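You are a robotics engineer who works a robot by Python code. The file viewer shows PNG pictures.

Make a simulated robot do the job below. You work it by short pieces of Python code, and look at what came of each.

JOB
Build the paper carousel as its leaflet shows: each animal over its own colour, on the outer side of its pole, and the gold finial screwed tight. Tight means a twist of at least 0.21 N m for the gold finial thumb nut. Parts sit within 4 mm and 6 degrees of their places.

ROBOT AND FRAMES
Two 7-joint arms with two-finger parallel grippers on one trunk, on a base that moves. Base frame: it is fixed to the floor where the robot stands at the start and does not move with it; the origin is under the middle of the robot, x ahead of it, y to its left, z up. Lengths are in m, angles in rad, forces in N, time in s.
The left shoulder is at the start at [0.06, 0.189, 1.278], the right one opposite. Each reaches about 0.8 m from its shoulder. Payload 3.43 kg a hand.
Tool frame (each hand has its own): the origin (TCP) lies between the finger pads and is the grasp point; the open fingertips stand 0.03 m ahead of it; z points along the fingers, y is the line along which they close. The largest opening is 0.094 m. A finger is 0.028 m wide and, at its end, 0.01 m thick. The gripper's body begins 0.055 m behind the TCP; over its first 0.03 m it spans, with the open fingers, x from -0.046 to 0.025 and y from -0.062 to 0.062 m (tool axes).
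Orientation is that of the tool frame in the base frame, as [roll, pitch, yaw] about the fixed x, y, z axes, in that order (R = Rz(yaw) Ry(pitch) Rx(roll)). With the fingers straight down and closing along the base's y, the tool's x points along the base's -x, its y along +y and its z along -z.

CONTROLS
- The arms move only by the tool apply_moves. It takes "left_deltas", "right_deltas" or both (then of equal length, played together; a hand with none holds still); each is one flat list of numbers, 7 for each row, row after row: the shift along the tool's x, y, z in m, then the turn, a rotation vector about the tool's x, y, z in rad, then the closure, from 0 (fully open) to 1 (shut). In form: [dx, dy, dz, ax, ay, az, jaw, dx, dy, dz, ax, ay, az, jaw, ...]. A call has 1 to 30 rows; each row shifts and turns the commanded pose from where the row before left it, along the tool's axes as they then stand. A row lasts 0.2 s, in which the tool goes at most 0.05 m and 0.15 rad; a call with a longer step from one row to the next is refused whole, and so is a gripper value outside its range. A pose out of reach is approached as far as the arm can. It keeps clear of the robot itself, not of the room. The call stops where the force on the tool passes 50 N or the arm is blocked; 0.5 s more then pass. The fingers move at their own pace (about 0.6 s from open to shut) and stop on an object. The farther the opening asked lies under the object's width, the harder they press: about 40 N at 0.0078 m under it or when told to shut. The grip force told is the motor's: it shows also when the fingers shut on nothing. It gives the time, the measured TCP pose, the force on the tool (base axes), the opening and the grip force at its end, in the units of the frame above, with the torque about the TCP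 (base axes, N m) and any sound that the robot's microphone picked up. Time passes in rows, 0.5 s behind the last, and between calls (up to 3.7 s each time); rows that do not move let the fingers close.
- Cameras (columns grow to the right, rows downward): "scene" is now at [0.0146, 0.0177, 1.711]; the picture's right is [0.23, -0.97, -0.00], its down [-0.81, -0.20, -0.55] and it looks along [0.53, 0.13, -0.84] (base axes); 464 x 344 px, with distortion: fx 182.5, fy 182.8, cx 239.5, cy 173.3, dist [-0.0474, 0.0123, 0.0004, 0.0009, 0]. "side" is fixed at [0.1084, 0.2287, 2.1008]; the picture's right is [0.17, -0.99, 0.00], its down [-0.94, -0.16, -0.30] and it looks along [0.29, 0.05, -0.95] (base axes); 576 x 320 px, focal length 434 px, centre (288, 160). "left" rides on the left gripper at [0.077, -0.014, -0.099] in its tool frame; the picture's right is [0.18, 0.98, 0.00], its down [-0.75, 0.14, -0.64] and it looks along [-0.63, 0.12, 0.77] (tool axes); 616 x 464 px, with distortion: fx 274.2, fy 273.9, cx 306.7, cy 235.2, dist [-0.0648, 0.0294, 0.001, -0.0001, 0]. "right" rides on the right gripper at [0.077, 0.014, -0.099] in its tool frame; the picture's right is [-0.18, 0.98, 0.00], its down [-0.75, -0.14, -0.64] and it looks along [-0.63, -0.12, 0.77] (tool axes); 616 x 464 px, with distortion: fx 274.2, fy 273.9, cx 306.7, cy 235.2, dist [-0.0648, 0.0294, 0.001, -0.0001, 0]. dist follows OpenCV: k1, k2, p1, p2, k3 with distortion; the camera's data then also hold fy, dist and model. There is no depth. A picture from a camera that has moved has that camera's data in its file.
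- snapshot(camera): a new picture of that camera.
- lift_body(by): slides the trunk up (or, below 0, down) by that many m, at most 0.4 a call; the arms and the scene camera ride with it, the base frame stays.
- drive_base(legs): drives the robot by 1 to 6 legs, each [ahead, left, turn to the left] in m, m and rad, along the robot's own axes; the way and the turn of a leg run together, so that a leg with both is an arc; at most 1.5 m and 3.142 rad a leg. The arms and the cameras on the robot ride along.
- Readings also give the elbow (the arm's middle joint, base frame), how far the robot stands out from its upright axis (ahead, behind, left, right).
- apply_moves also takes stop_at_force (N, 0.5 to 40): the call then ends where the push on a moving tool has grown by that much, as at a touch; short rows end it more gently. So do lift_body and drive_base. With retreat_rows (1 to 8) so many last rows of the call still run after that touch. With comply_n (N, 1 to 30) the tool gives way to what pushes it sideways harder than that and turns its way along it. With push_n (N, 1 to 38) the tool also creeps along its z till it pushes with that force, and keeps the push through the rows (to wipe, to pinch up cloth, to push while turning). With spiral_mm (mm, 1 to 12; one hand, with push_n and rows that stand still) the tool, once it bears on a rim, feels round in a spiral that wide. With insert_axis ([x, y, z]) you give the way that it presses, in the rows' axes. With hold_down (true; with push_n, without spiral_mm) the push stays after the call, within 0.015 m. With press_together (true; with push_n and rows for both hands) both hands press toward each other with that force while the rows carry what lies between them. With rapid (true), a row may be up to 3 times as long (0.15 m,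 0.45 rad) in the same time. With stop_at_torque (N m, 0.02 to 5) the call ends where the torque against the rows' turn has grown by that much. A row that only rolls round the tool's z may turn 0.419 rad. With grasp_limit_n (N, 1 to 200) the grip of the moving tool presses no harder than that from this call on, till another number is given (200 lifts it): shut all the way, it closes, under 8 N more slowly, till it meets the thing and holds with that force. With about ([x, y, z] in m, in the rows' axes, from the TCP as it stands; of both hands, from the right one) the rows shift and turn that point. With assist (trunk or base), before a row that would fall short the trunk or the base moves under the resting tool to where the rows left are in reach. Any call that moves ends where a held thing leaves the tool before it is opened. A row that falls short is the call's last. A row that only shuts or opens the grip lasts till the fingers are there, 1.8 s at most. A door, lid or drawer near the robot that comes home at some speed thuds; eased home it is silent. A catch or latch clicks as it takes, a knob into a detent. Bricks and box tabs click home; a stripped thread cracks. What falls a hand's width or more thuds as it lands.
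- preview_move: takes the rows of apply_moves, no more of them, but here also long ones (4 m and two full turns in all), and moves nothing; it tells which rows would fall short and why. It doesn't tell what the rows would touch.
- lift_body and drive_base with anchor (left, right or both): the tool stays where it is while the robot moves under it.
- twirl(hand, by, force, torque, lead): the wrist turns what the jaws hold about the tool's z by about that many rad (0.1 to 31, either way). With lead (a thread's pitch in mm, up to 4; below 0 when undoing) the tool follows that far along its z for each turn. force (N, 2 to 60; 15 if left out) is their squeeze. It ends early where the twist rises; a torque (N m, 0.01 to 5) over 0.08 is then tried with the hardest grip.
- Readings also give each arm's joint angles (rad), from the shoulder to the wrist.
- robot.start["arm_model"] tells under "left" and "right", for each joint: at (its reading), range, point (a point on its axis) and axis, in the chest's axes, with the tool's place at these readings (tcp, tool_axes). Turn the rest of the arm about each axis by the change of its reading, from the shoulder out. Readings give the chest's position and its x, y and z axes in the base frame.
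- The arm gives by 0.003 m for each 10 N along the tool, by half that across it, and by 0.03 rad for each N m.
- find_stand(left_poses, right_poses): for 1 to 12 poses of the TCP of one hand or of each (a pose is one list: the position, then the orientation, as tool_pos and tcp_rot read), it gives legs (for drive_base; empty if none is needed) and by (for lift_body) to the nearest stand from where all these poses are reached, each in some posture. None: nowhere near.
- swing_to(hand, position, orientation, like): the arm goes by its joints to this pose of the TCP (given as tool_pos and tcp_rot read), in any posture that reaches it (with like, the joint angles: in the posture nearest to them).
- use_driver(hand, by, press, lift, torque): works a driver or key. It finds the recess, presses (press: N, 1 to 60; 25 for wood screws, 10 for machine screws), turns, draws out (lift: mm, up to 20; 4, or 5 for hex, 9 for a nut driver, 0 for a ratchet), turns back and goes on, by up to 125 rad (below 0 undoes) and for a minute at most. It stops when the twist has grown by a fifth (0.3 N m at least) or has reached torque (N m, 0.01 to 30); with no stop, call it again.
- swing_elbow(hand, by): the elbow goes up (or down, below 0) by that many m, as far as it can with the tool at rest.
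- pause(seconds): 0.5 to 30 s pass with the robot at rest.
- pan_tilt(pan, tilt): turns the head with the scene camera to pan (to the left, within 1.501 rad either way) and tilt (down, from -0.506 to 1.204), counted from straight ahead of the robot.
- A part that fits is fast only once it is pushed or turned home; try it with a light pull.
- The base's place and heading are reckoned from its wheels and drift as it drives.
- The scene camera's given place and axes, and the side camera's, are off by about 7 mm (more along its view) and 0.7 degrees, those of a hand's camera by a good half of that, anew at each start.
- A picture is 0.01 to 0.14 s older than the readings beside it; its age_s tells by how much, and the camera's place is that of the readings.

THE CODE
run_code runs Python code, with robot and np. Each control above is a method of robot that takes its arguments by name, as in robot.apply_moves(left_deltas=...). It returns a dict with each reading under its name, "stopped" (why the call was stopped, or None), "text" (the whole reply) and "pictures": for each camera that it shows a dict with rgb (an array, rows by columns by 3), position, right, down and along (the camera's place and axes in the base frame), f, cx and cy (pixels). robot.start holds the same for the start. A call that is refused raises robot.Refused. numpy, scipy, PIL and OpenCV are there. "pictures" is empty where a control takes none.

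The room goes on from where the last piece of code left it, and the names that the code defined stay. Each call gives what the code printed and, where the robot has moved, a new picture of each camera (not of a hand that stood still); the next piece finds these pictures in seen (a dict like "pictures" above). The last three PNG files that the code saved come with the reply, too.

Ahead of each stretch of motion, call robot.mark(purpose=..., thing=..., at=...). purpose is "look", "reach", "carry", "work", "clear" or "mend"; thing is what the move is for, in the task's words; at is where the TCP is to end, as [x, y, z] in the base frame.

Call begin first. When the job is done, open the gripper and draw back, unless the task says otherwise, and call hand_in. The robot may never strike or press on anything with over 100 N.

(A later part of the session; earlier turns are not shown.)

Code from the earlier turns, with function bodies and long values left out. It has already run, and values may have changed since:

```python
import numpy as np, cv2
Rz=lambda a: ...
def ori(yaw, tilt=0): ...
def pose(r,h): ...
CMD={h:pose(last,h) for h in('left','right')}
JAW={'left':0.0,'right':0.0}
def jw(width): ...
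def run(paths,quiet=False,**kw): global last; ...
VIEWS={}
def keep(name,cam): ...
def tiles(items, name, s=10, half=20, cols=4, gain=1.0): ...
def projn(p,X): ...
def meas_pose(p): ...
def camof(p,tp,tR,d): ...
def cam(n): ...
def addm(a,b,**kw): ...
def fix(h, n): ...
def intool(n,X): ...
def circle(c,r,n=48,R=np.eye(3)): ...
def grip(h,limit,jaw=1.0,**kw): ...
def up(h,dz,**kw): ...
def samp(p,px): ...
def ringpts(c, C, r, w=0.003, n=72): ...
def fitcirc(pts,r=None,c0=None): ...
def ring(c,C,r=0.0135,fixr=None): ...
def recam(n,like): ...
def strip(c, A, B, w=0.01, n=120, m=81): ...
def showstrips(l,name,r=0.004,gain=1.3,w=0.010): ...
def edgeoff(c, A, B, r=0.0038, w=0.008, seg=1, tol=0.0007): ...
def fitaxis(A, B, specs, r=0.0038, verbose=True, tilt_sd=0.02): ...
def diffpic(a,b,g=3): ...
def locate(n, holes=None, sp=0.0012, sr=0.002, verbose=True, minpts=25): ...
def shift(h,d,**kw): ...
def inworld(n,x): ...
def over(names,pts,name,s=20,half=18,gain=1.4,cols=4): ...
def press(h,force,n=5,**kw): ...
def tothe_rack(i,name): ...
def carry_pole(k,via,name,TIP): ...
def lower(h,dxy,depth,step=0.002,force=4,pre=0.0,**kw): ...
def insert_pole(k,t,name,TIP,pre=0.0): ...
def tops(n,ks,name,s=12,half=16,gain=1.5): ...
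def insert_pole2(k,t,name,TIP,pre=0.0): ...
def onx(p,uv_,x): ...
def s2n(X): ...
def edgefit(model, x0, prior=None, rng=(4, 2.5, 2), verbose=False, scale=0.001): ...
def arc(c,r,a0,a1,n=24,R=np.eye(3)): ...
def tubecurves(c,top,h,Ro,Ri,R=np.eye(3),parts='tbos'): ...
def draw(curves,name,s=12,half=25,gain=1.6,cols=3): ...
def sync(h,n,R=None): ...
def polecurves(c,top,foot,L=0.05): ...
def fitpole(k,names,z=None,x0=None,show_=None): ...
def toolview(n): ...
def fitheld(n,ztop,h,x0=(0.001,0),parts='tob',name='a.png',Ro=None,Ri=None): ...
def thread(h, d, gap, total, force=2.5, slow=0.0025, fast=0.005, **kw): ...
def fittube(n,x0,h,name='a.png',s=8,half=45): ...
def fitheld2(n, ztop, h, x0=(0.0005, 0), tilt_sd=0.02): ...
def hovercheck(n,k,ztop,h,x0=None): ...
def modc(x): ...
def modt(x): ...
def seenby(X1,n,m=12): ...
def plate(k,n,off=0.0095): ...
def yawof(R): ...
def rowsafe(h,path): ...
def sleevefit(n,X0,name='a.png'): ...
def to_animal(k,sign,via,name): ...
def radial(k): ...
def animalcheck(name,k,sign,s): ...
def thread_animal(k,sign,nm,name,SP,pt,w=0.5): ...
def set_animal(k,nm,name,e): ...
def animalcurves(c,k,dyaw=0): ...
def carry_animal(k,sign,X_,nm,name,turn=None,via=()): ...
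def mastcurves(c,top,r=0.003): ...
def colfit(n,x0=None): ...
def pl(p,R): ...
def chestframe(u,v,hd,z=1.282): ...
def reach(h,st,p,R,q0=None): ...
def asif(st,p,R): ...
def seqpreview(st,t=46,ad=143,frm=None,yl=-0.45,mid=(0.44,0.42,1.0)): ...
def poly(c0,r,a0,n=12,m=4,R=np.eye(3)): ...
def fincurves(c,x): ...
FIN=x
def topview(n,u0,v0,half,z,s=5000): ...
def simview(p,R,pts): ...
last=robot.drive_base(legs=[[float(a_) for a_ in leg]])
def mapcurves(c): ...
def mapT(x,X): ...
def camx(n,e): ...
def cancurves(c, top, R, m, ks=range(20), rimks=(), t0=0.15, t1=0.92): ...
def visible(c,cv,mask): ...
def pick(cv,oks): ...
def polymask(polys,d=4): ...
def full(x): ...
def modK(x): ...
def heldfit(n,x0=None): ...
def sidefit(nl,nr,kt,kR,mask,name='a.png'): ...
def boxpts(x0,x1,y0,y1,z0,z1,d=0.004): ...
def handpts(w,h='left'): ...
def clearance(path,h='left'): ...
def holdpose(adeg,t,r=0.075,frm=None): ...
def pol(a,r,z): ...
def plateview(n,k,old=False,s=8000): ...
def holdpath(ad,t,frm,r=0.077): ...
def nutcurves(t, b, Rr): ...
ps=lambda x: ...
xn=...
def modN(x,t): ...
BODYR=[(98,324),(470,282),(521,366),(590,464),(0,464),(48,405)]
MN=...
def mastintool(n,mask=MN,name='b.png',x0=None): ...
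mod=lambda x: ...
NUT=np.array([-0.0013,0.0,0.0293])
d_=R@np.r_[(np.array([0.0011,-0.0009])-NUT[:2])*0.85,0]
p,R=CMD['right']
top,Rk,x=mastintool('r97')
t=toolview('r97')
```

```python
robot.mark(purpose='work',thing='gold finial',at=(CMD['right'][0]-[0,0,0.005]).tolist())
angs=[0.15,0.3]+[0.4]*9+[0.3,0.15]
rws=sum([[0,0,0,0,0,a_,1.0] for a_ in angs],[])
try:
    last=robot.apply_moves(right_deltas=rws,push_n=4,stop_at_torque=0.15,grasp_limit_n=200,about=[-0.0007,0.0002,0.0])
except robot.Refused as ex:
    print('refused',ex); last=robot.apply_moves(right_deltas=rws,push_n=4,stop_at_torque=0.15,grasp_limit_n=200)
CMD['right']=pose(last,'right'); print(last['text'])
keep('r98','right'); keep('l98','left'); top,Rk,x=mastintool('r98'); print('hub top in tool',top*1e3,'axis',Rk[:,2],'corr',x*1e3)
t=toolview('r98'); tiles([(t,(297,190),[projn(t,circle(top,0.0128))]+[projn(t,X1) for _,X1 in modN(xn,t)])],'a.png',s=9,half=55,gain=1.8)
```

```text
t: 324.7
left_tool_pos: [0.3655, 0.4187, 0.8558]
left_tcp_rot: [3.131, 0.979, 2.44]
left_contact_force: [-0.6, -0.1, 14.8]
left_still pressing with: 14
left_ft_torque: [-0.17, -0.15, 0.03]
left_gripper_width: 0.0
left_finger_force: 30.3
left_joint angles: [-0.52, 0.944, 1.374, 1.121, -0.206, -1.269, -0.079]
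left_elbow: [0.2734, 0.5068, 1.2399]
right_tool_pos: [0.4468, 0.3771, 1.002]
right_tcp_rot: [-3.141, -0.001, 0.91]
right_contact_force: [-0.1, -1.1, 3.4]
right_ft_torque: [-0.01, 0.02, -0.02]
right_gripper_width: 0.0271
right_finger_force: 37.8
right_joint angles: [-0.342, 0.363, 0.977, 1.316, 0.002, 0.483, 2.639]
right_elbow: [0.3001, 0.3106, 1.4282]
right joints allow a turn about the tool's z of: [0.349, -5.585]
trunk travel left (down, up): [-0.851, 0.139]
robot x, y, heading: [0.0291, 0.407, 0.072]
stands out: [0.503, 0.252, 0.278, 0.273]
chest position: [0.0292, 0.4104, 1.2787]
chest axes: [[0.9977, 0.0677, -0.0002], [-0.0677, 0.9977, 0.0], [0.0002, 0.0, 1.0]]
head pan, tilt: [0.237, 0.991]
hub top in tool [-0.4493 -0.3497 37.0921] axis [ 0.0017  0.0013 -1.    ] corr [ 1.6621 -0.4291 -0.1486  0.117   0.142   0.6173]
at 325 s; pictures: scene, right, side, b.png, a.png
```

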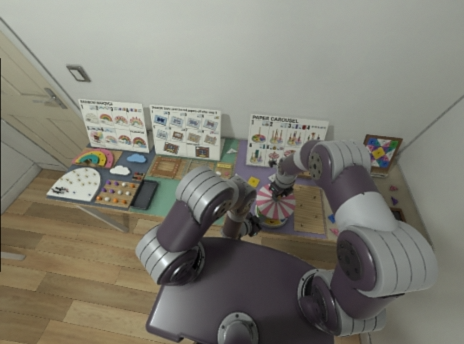

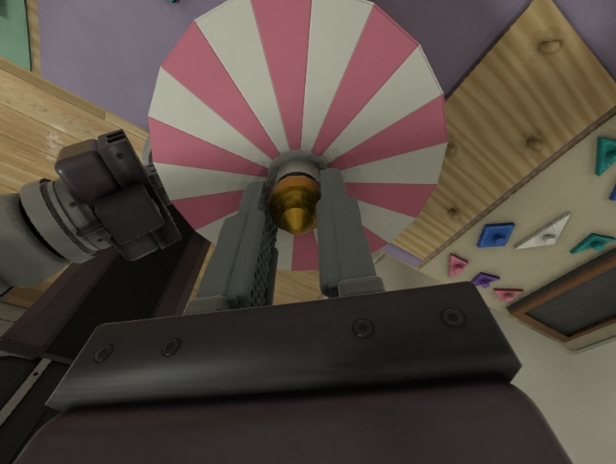

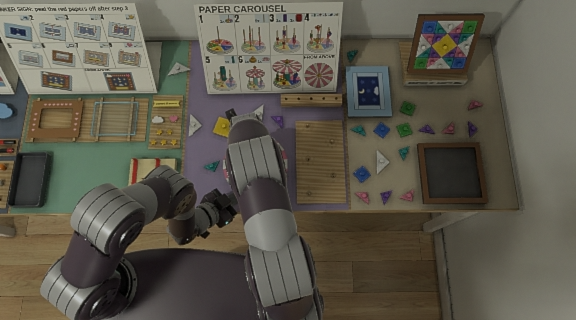

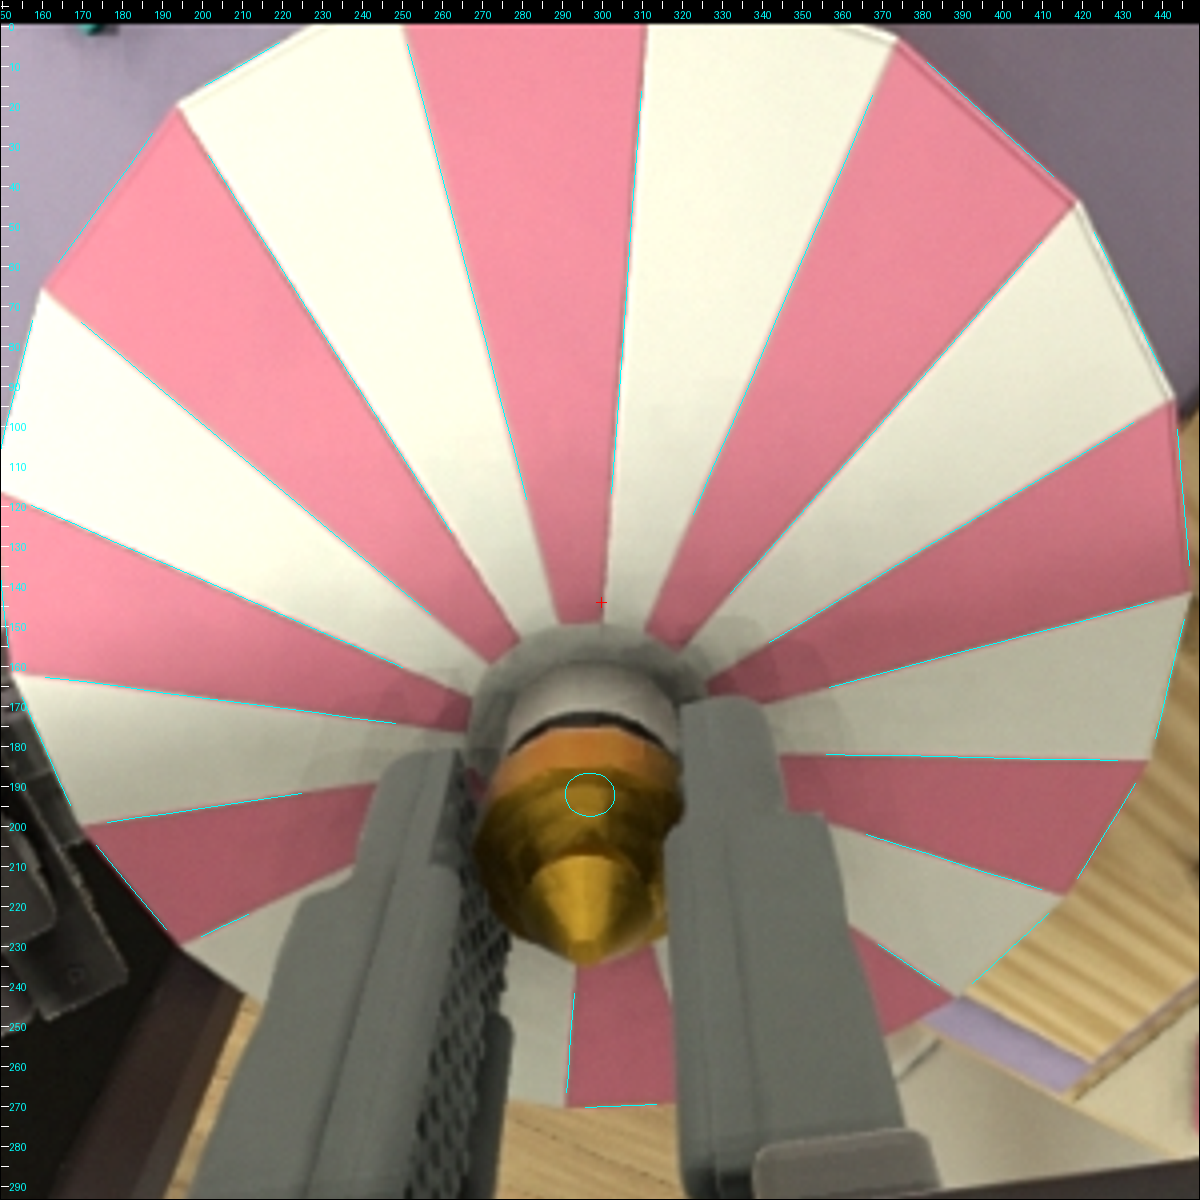

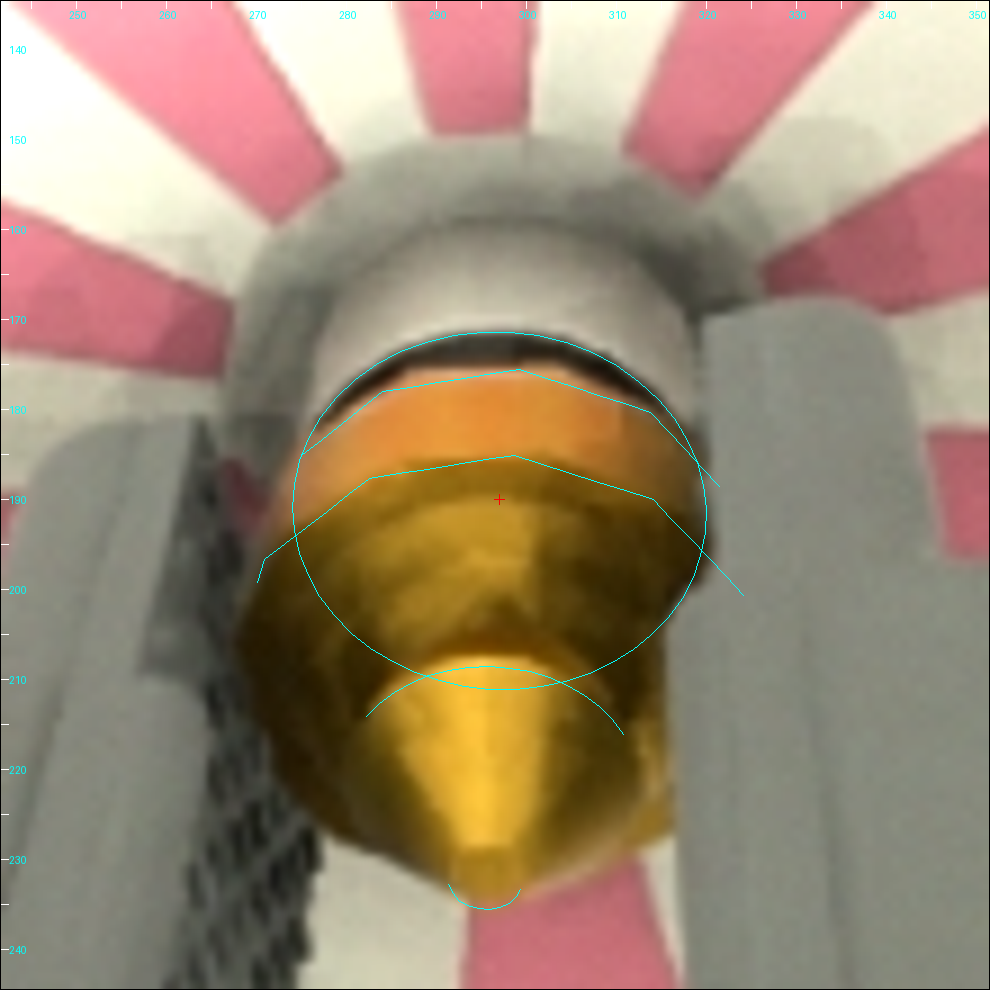

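```python
robot.mark(purpose='work',thing='gold finial',at=(CMD['right'][0]-[0,0,0.004]).tolist())
last=robot.twirl(hand='right',by=31,force=15,torque=0.3,lead=1.0); print(last['text'])
CMD['right']=pose(last,'right'); JAW['right']=jw(last['right_gripper_width'])
keep('r99','right'); keep('l99','left')
MN2=polymask([BODYR,[(232,182),(262,180),(275,230),(270,310),(170,312),(210,220)],[(321,166),(356,166),(398,292),(322,298)],[(264,130),(330,130),(330,238),(264,238)]])
top,Rk,x=mastintool('r99',MN2); print('hub top in tool',top*1e3,'axis',Rk[:,2],'corr',x*1e3)
t=toolview('r99'); tiles([(t,(297,190),[projn(t,circle(top,0.0128))])],'a.png',s=9,half=55,gain=1.8)
```

```text
t: 391.4
left_tool_pos: [0.3663, 0.419, 0.8558]
left_tcp_rot: [3.133, 0.98, 2.439]
left_contact_force: [0.0, 0.2, 15.3]
left_mean force: [0.15, -0.28, 14.6]
left_still pressing with: 14
left_ft_torque: [-0.21, -0.2, 0.02]
left_gripper_width: 0.0
left_finger_force: 30.3
left_joint angles: [-0.517, 0.946, 1.372, 1.121, -0.209, -1.267, -0.08]
left_elbow: [0.2763, 0.5066, 1.2385]
right_tool_pos: [0.4459, 0.3746, 1.0002]
right_tcp_rot: [3.131, -0.011, 0.898]
right_contact_force: [-0.2, 1.0, 0.1]
right_mean force: [-0.04, -0.02, -0.24]
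right_ft_torque: [0.01, 0.01, -0.02]
right_gripper_width: 0.0423
right_finger_force: 0.1
right_joint angles: [-0.344, 0.496, 0.714, 1.541, -0.009, 0.375, 2.662]
right_elbow: [0.3181, 0.3228, 1.4429]
trunk travel left (down, up): [-0.851, 0.139]
robot x, y, heading: [0.0291, 0.407, 0.072]
stands out: [0.501, 0.252, 0.278, 0.273]
chest position: [0.0295, 0.4103, 1.2787]
chest axes: [[0.9977, 0.0678, -0.0005], [-0.0678, 0.9977, 0.0001], [0.0005, 0.0, 1.0]]
head pan, tilt: [0.237, 0.991]
fingers rolled: 18.85
strokes: 7
hub top in tool [ 0.6533 -0.3217 35.2537] axis [ 0.0131  0.0106 -0.9999] corr [ 1.1705  0.3217  0.4163  0.0482 -0.0724 -0.6789]
at 391 s; pictures: scene, right, side, b.png, a.png
```

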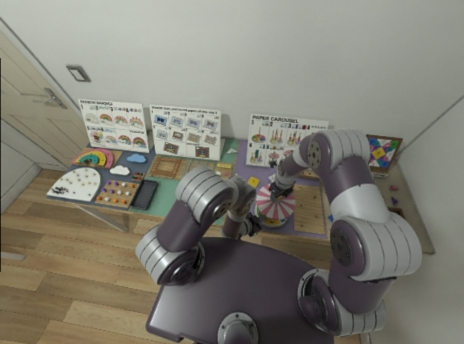

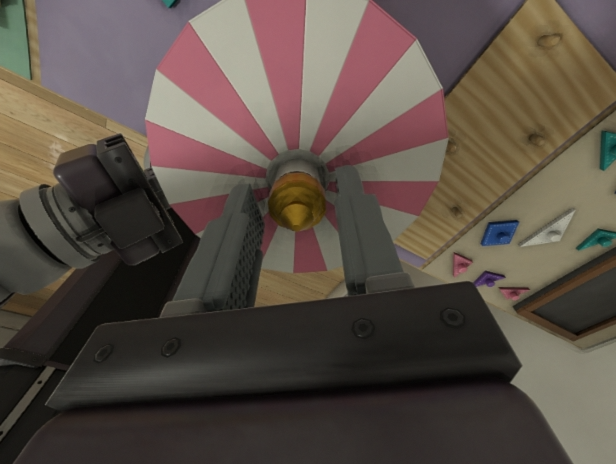

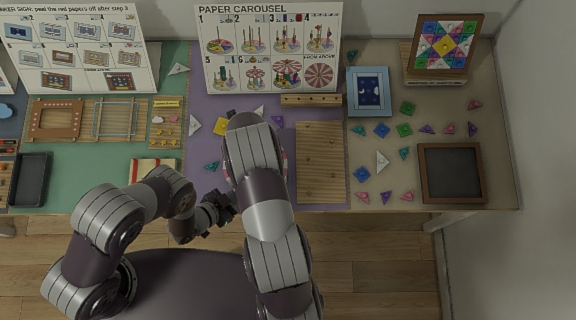

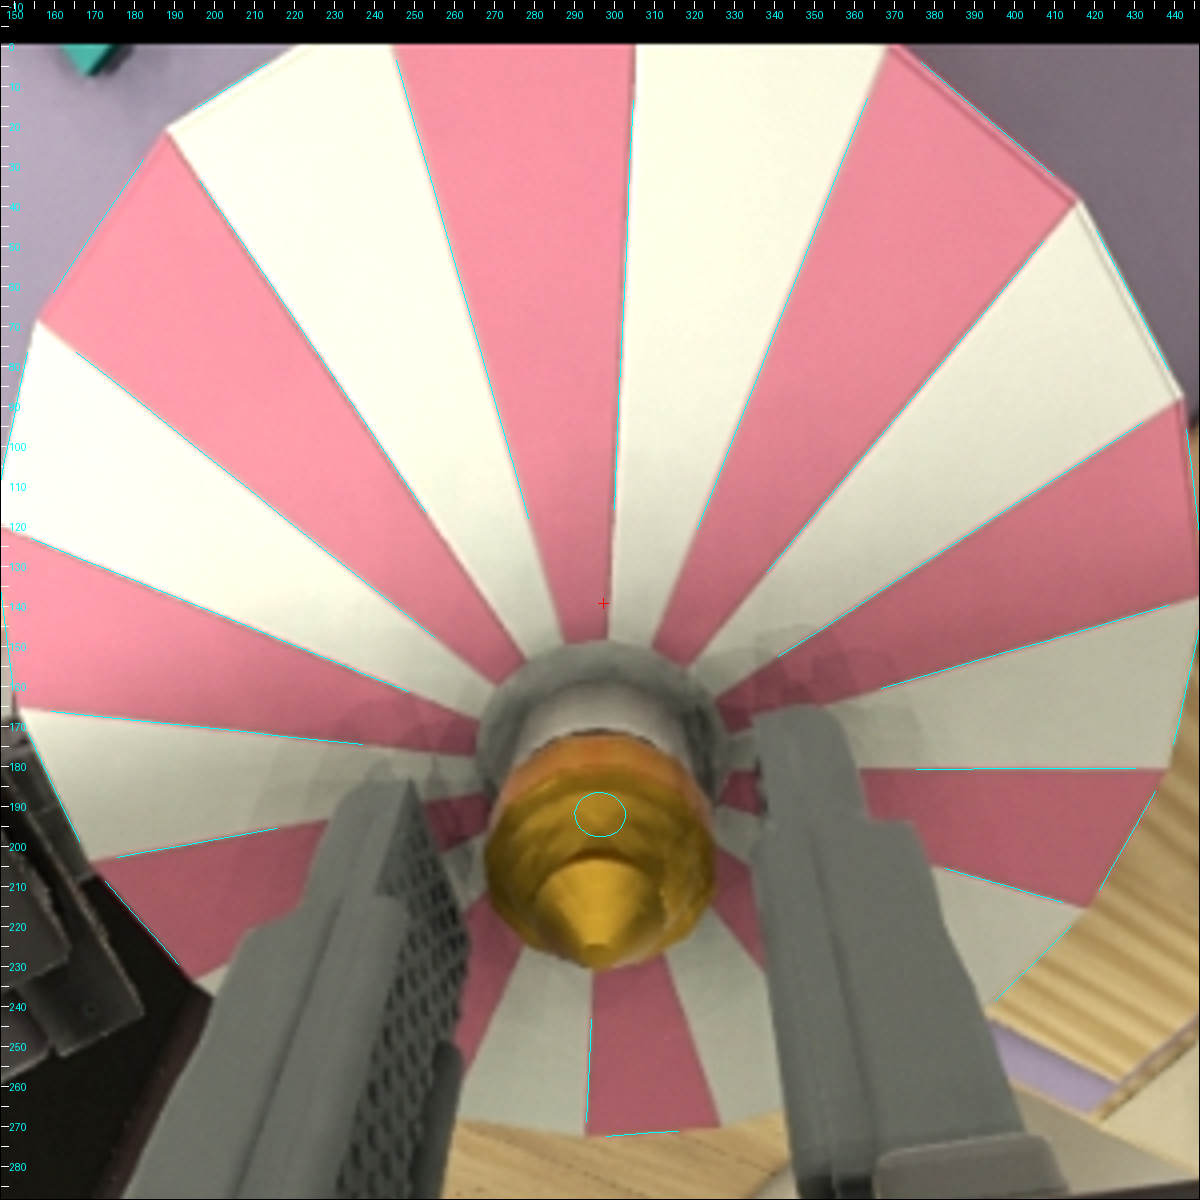

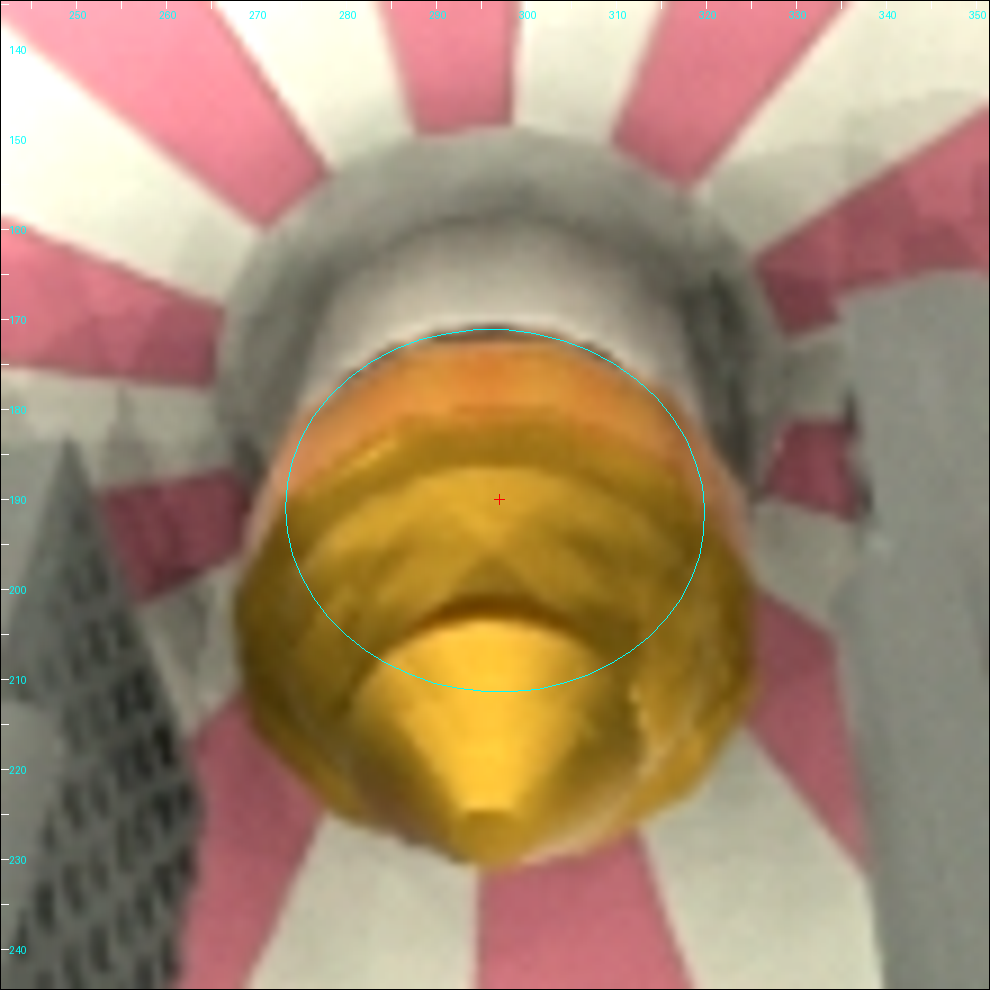

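```python
print(last['stopped'],[k for k in last if not k.startswith(('left','right'))])
def nutgap(n,top,Rk):
    t=toolview(n); ax=Rk[:,2]
    def mod(x):
        b=top+x[0]*ax+np.r_[x[1:3],0]; d=Rk.T@(t['position']-b); a=np.arctan2(d[1],d[0])
        return [(t,arc(b,FIN[4]*0.978,a-0.9,a+0.9,24,Rk)),(t,arc(b+FIN[3]*ax,FIN[4]*0.978,a-0.9,a+0.9,24,Rk)),(t,arc(b+FIN[5]*ax,FIN[6],a-1.0,a+1.0,16,Rk)),(t,arc(b+0.0268*ax,0.0019,a+1.8,a+4.5,10,Rk))]
    best=[edgefit(mod,np.r_[g0,0,0],rng=(2.5,2,1.5),prior=lambda x:[x[1]/0.00005,x[2]/0.0005]) for g0 in(0.005,0.008)]
    print(n,np.array(best)*1e3); return mod
for n,mk in(('r97',MN),('r98',MN),('r99',MN2)):
    top,Rk,x=mastintool(n,mk,name='c.png'); m_=nutgap(n,top,Rk)
tiles([(cam('l94'),(305,200)),(cam('l99'),(305,200))],'c.png',s=3,half=125,gain=1.6)
```

```text
None ['stopped', 'text', 't', 'trunk travel left (down, up)', 'robot x, y, heading', 'stands out', 'chest position', 'chest axes', 'head pan, tilt', 'fingers rolled', 'strokes', 'pictures']
r97 [[ 4.03   -0.0036 -0.364 ]
 [ 8.2596  0.0114 -0.1717]]
r98 [[ 3.8953 -0.0208  0.0139]
 [ 8.145  -0.0077  0.5   ]]
r99 [[4.9876 0.024  0.4093]
 [5.0012 0.0225 0.4168]]
at 391 s; pictures: c.png
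```

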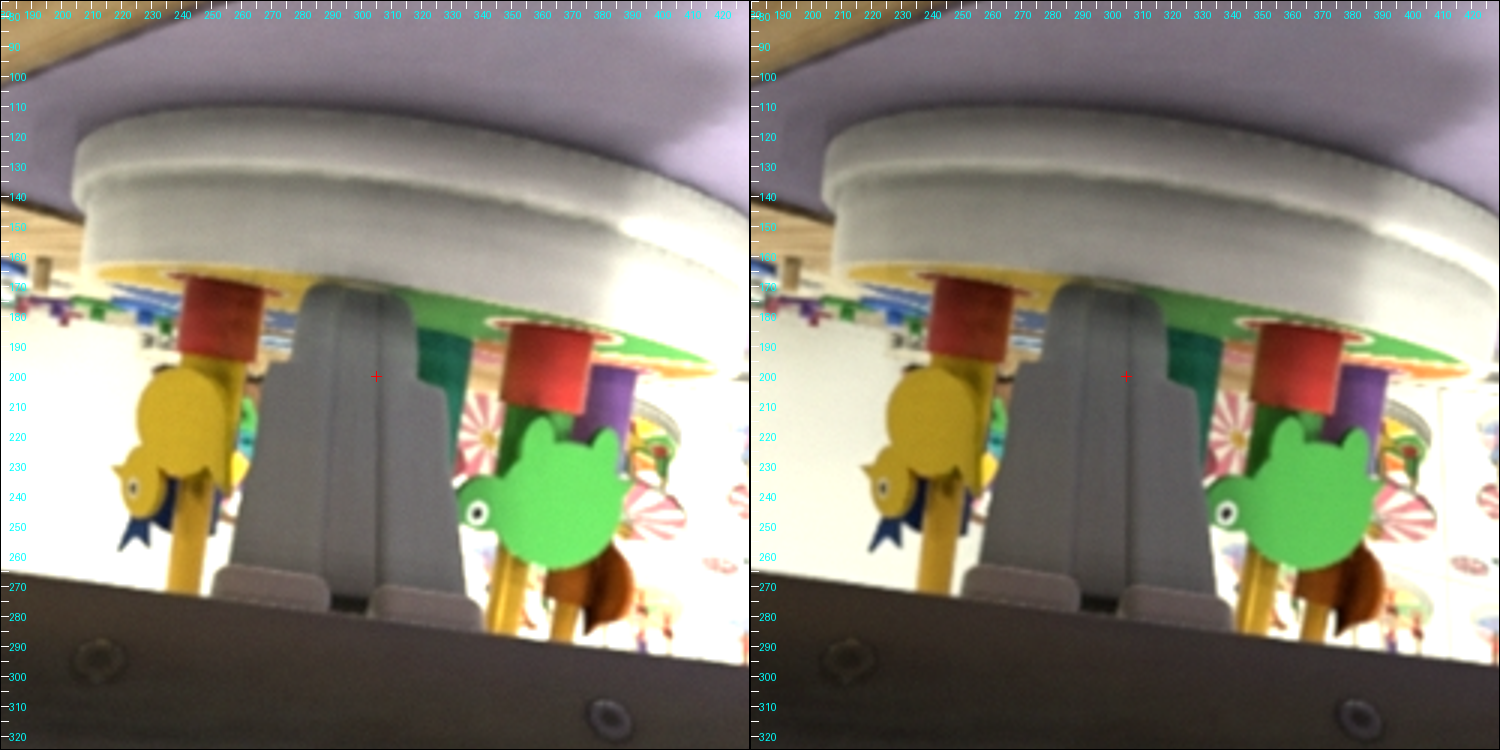

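```python
robot.mark(purpose='work',thing='gold finial',at=(CMD['right'][0]-[0,0,0.001]).tolist())
last=robot.twirl(hand='right',by=16,force=15,torque=0.3,lead=1.0); print(last['text']); print(last['stopped'])
CMD['right']=pose(last,'right'); JAW['right']=jw(last['right_gripper_width'])
keep('r100','right'); keep('l100','left')
top,Rk,x=mastintool('r100',MN2); print('hub top in tool',top*1e3,'axis',Rk[:,2],'corr',x*1e3); nutgap('r100',top,Rk)
tiles([(cam('l99'),(305,200)),(cam('l100'),(305,200))],'c.png',s=3,half=125,gain=1.6)
```

```text
t: 435.4
left_tool_pos: [0.3663, 0.4191, 0.8558]
left_tcp_rot: [3.133, 0.98, 2.439]
left_contact_force: [0.8, -0.1, 14.7]
left_mean force: [0.05, 0.04, 15.18]
left_still pressing with: 14
left_ft_torque: [-0.16, -0.21, -0.02]
left_gripper_width: 0.0
left_finger_force: 30.6
left_joint angles: [-0.517, 0.946, 1.372, 1.121, -0.209, -1.269, -0.08]
left_elbow: [0.2763, 0.5066, 1.2385]
right_tool_pos: [0.4462, 0.3744, 1.0001]
right_tcp_rot: [3.138, 0.013, 2.659]
right_contact_force: [-1.1, 0.1, -0.2]
right_mean force: [-0.03, -0.12, -0.27]
right_ft_torque: [-0.04, 0.04, -0.01]
right_gripper_width: 0.0428
right_finger_force: 0.0
right_joint angles: [-0.346, 0.522, 0.67, 1.566, -0.028, 0.374, 0.922]
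right_elbow: [0.3187, 0.3262, 1.4404]
trunk travel left (down, up): [-0.851, 0.139]
robot x, y, heading: [0.0291, 0.407, 0.072]
stands out: [0.463, 0.252, 0.278, 0.273]
chest position: [0.0296, 0.4104, 1.2787]
chest axes: [[0.9977, 0.0678, -0.0006], [-0.0678, 0.9977, 0.0], [0.0006, 0.0, 1.0]]
head pan, tilt: [0.237, 0.991]
fingers rolled: 5.55
strokes: 5
stopped: the twist at the wrist rose to the torque asked for
the twist at the wrist rose to the torque asked for
hub top in tool [ 0.9951  0.586  35.3175] axis [-0.0136  0.003  -0.9999] corr [0.4641 1.1059 0.2716 0.0661 0.0484 0.056 ]
r100 [[5.5811 0.0066 0.0496]
 [5.601  0.0046 0.0396]]
at 435 s; pictures: scene, right, side, b.png, c.png
```

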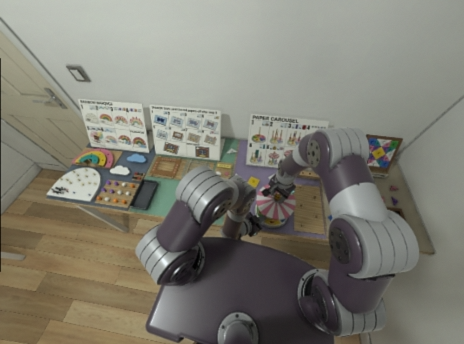

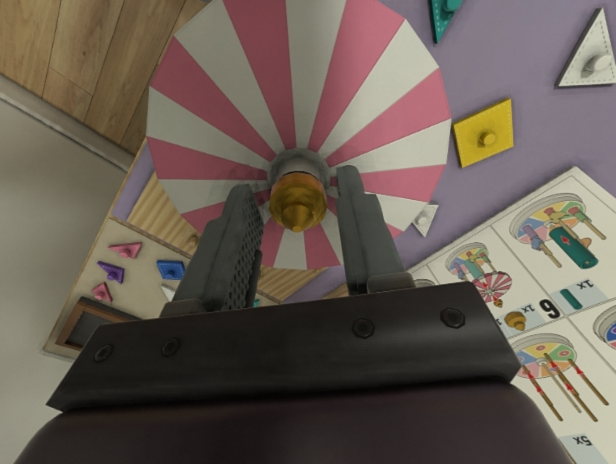

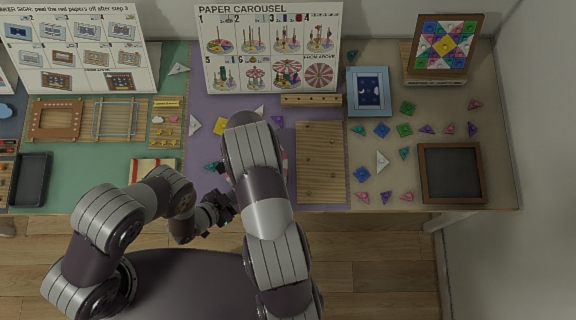

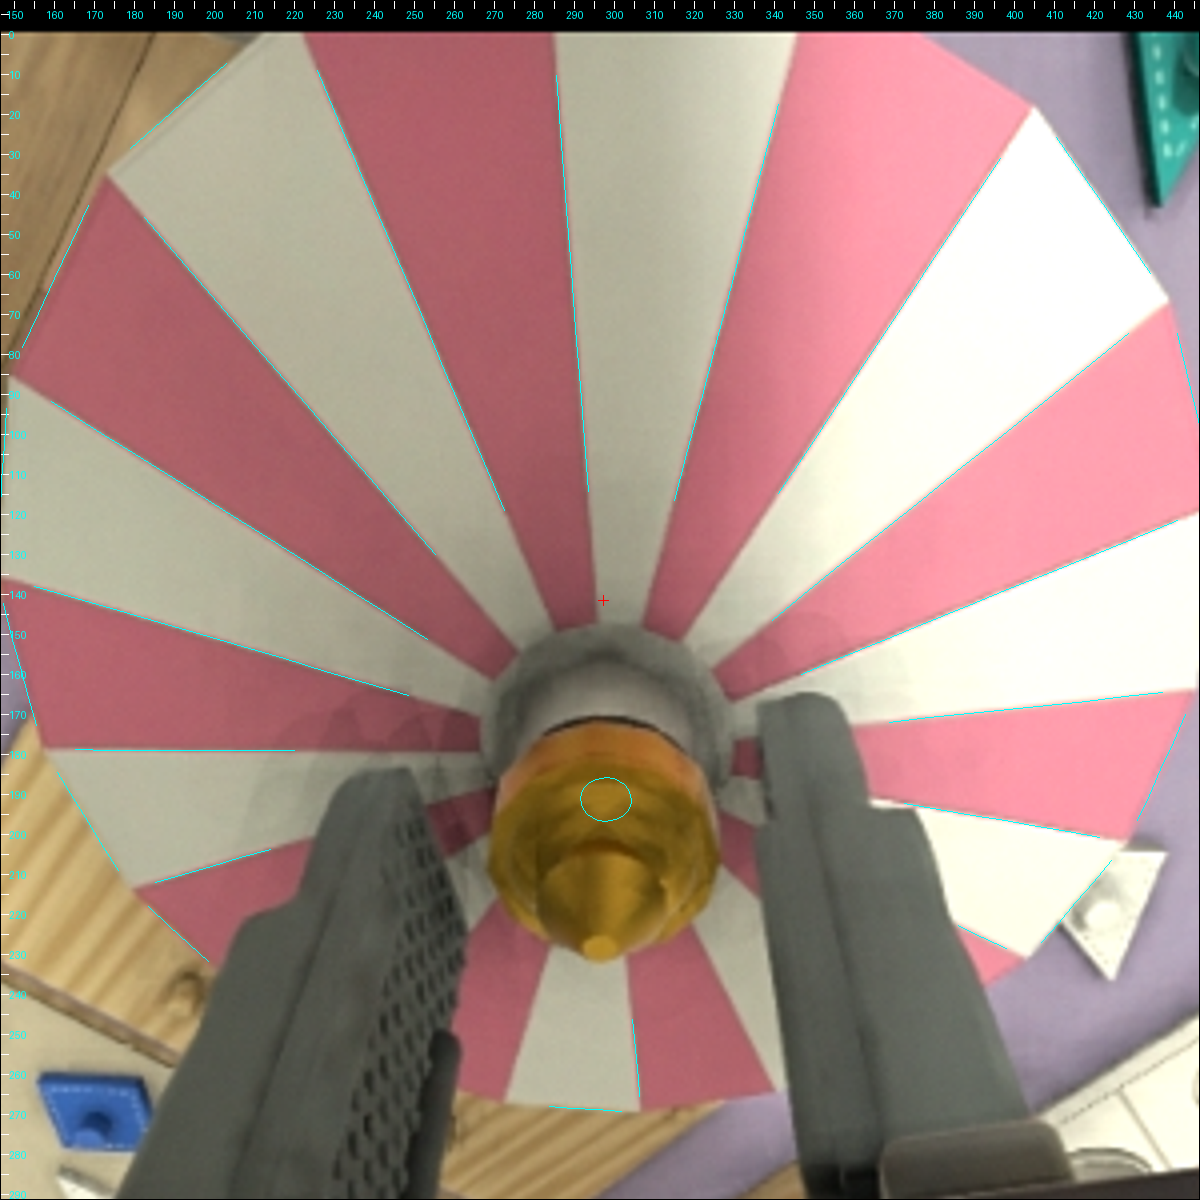

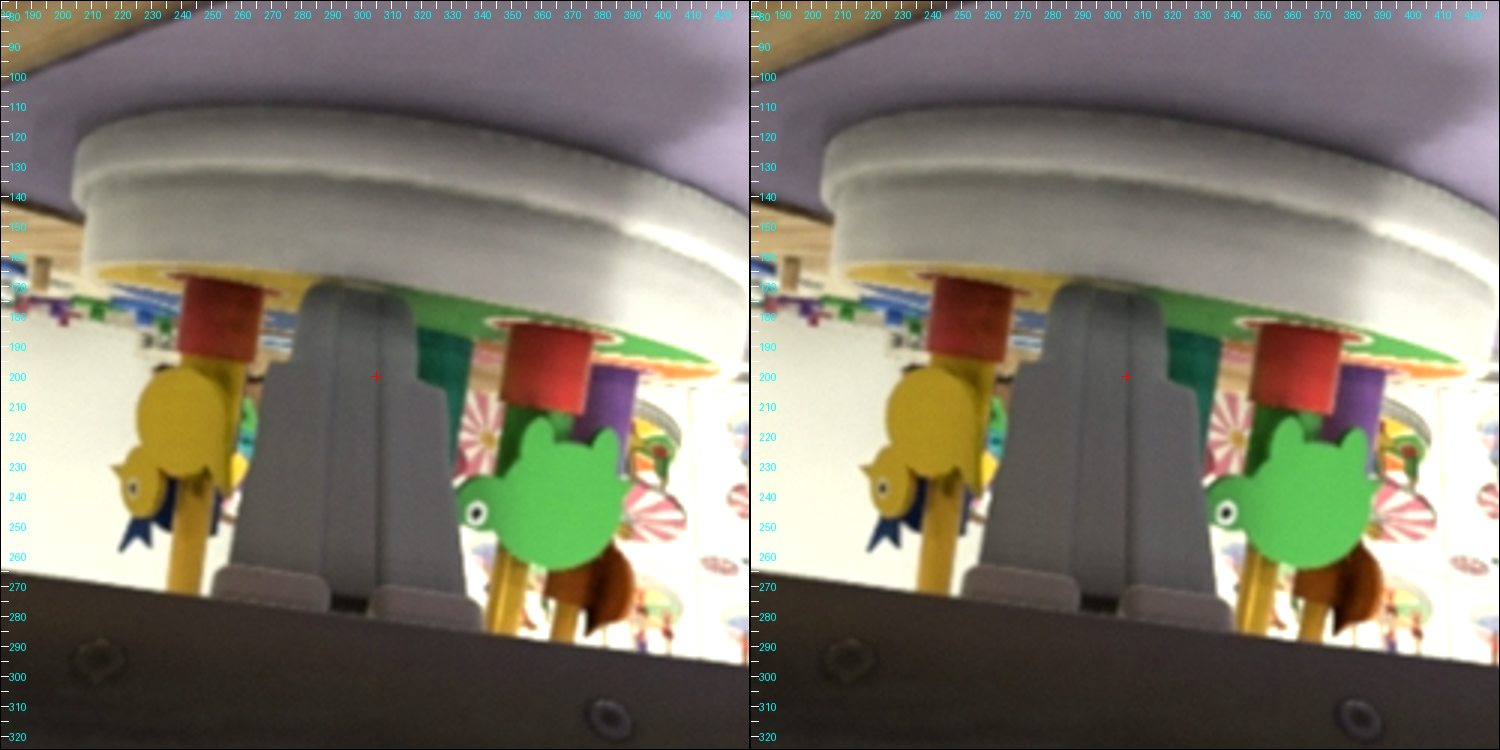

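```python
t=toolview('r100'); ax=Rk[:,2]
def nutmod(x,t=t):
    b=top+x[0]*ax+np.r_[x[1:3],0]; Rr=Rk@Rz(10*x[3]); out=[]
    for z,i_ in((0,ib),(FIN[3],it_)): out+=[(t,b+poly([0,0,z],FIN[4],0,m=6)[j]@Rr.T) for j in i_]
    return out
best=[]
for a0 in np.radians(np.arange(0,30,5)):
    Pp=poly([0,0,0],FIN[4],0,m=6)@(Rk@Rz(a0)).T; an_=np.arctan2(Pp[:,1],Pp[:,0])
    seg=lambda lo,hi:[np.arange(6*k+1,6*k+6) for k in range(12) if lo<abs(an_[6*k+3])<hi]
    ib,it_=seg(-1,1.0),seg(-1,2.4)
    x=edgefit(nutmod,np.r_[0.005,-0.0004,0,a0/10],rng=(2,1.5,1.2,1.2),prior=lambda x:[(x[0]-0.005)/0.0002]); e_=(Rk@Rz(10*x[3]))[:,0]
    best.append(x); print(np.round(x[:3]*1e3,2),'vertex angle in tool',round(np.degrees(np.arctan2(e_[1],e_[0]))%30,1))
tiles([(t,(297,200),[projn(t,X1) for _,X1 in nutmod(x)]),(t,(297,200))],'a.png',s=10,half=38,gain=1.8)
```

```text
[ 4.86 -0.52 -0.17] vertex angle in tool 8.4
[ 4.84 -0.54 -0.19] vertex angle in tool 8.4
[ 4.84 -0.54 -0.19] vertex angle in tool 8.6
[ 4.89 -0.53 -0.18] vertex angle in tool 7.9
[ 5.03 -0.3  -0.19] vertex angle in tool 9.9
[ 4.88 -0.5  -0.19] vertex angle in tool 8.8
at 435 s; pictures: a.png
```

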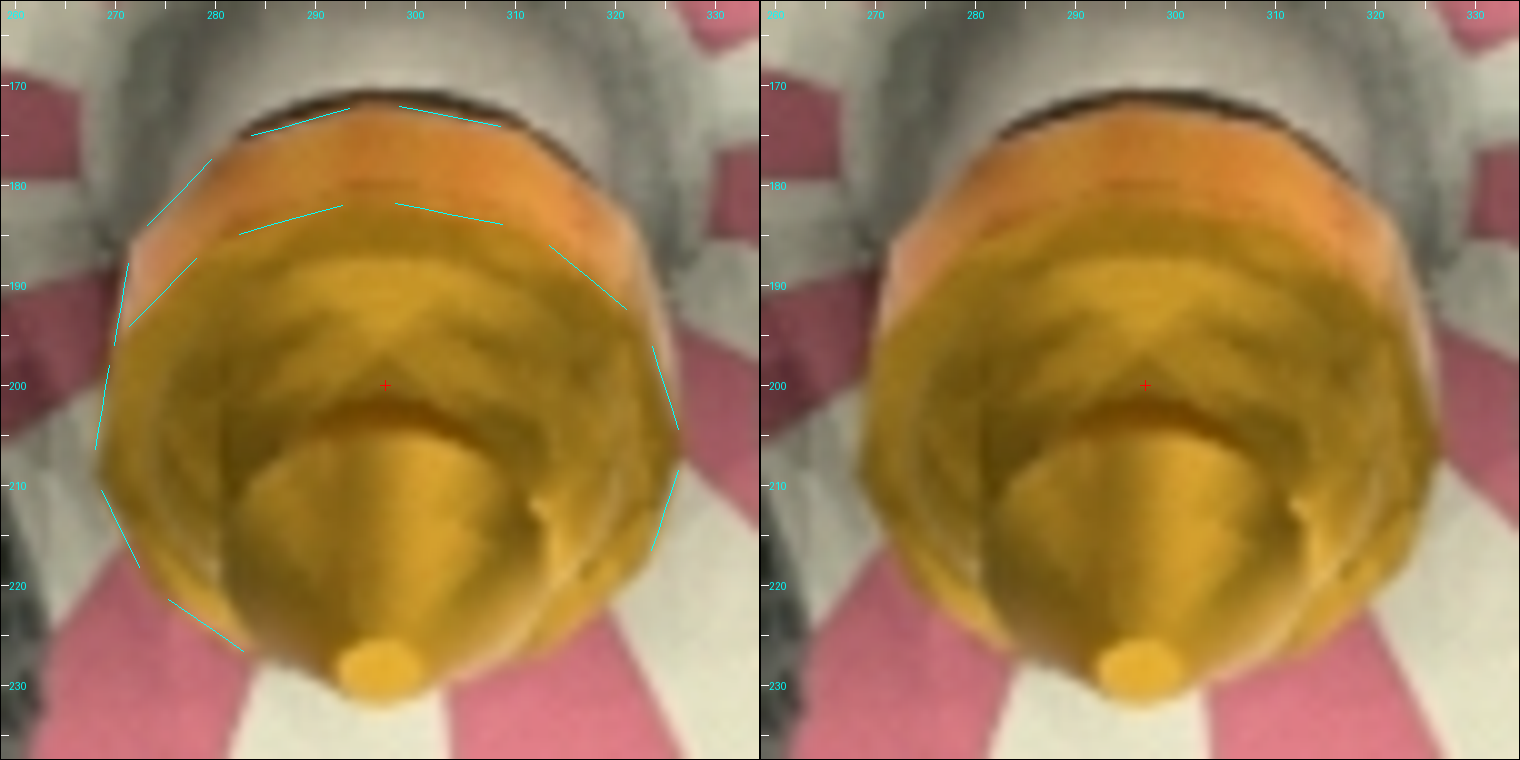

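```python
p,R=meas_pose(VIEWS['r100']); CMD['right']=(p,R)
nb=top+0.005*ax+[-0.0005,-0.0002,0]; nutW=p+R@nb
R1=ori(yawof(R)+np.radians(5.5)); p1=nutW-R1@[0,0,0.0295]
print('shift',R.T@(p1-p)*1e3)
robot.mark(purpose='work',thing='gold finial',at=p1.tolist())
run({'right':[(p1,R1,jw(0.036)),(p1,R1,1.0),(p1,R1,1.0),(p1,R1,1.0)]})
T0_=last['right_ft_torque']; keep('r101','right')
rws=sum([[0,0,0,0,0,0.015,1.0] for _ in range(30)],[])
last=robot.apply_moves(right_deltas=rws,stop_at_torque=0.26); print(last['text']); CMD['right']=pose(last,'right')
keep('r102','right'); keep('l102','left')
print('tool turned',np.degrees(yawof(meas_pose(VIEWS['r101'])[1])-yawof(meas_pose(VIEWS['r102'])[1])))
tiles([(toolview('r101'),(297,195)),(toolview('r102'),(297,195))],'a.png',s=8,half=48,gain=1.8)
```

```text
shift [0.0398 0.4692 0.8206]
right uvz [0.5057 0.2919 1.0004] err [ 0.9 -0.   1.1] fkerr [-0.5  0.6  1.2] rerr [-0.003  0.005 -0.001] F [-1.1, -1.6, 1.5] T [-0.1, -0.04, -0.15] w 0.0266 g 40.0 chest [0.0293, 0.4102, 1.2787]
["right joints allow a turn about the tool's z of: [2.094, -3.665]"]
t: 438.0
left_tool_pos: [0.3661, 0.4191, 0.8558]
left_tcp_rot: [3.132, 0.98, 2.437]
left_contact_force: [-1.2, -0.3, 15.2]
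left_still pressing with: 14
left_ft_torque: [-0.17, -0.21, -0.02]
left_gripper_width: 0.0
left_finger_force: 30.2
left_joint angles: [-0.517, 0.946, 1.372, 1.121, -0.209, -1.269, -0.08]
left_elbow: [0.2763, 0.5066, 1.2385]
right_tool_pos: [0.4476, 0.3754, 1.0003]
right_tcp_rot: [-3.136, -0.003, 2.715]
right_contact_force: [-2.1, -0.9, 1.9]
right_ft_torque: [0.05, -0.08, -0.08]
right_gripper_width: 0.0268
right_finger_force: 40.2
right_joint angles: [-0.34, 0.538, 0.66, 1.552, 0.0, 0.4, 0.838]
right_elbow: [0.3221, 0.3233, 1.4423]
right joints allow a turn about the tool's z of: [2.094, -3.84]
trunk travel left (down, up): [-0.851, 0.139]
robot x, y, heading: [0.0291, 0.407, 0.072]
stands out: [0.467, 0.252, 0.278, 0.272]
chest position: [0.0291, 0.4104, 1.2787]
chest axes: [[0.9977, 0.0677, -0.0002], [-0.0677, 0.9977, 0.0], [0.0002, 0.0, 1.0]]
head pan, tilt: [0.237, 0.991]
stopped in row 4 (right hand): the torque grew by the amount asked; the commanded pose is now the measured one
tool turned 2.443410626897873
at 438 s; pictures: scene, right, side, a.png
```

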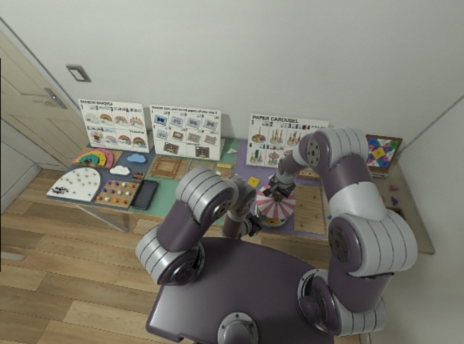

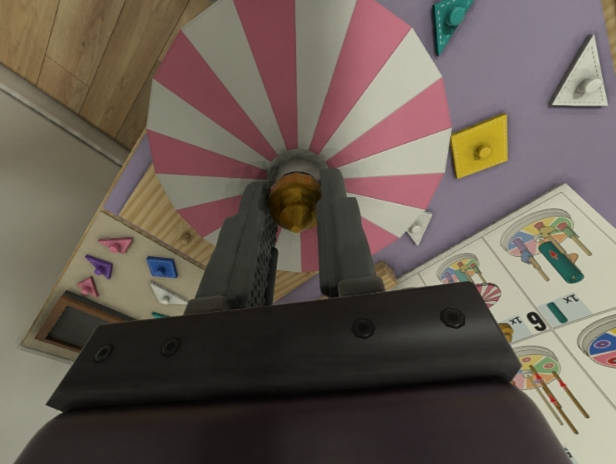

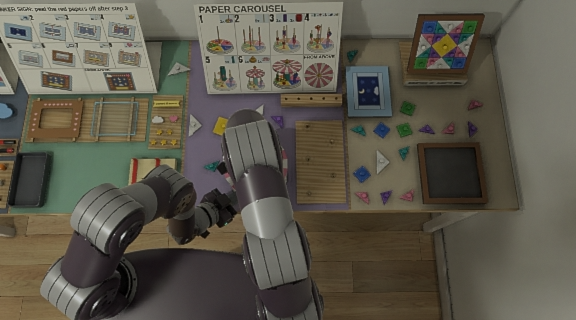

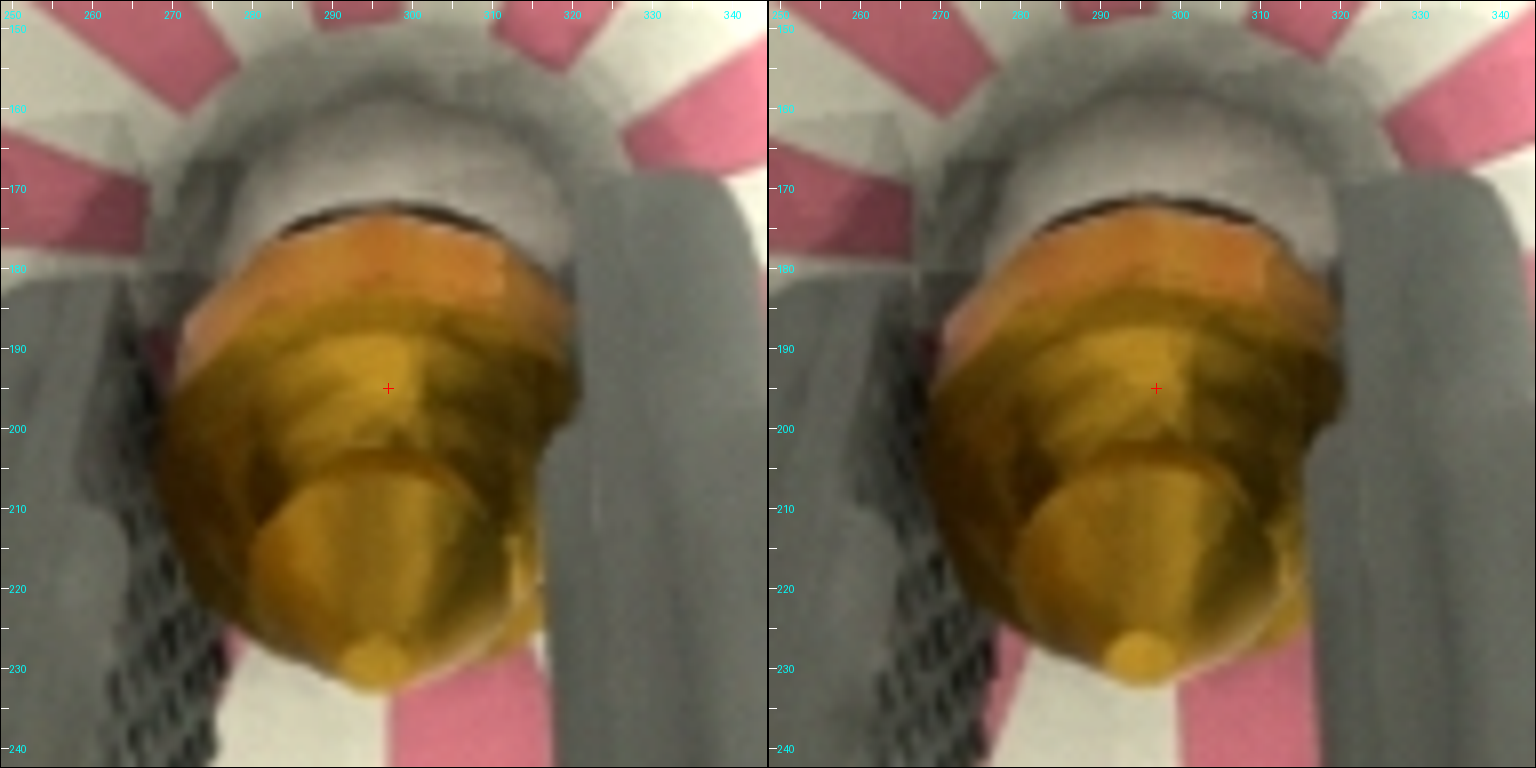

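```python
tot=0; Tz=last['right_ft_torque'][2]
for i in range(6):
    a_=float(np.clip((0.30-Tz)/6.5,0.012,0.05)); tot+=a_
    last=robot.apply_moves(right_deltas=[0,0,0,0,0,a_/3,1.0]*3); Tz=last['right_ft_torque'][2]
    print(round(tot,3),'right T',last['right_ft_torque'],'F',last['right_contact_force'],'w',last['right_gripper_width'],'left F',last['left_contact_force'],last['left_ft_torque'],last['stopped'],[l_ for l_ in last['text'].split('\n') if 'sound' in l_ or 'hear' in l_ or 'crack' in l_])
    if Tz>=0.26 or last['stopped']: break
CMD['right']=pose(last,'right'); keep('r103','right'); keep('l103','left')
tiles([(toolview('r102'),(297,195)),(toolview('r103'),(297,195))],'a.png',s=8,half=48,gain=1.8)
```

```text
0.05 right T [-0.05, 0.01, 0.39] F [0.8, -0.4, 0.1] w 0.0268 left F [-0.3, -0.3, 15.1] [-0.17, -0.15, 0.0] None []
at 439 s; pictures: scene, side, a.png
```

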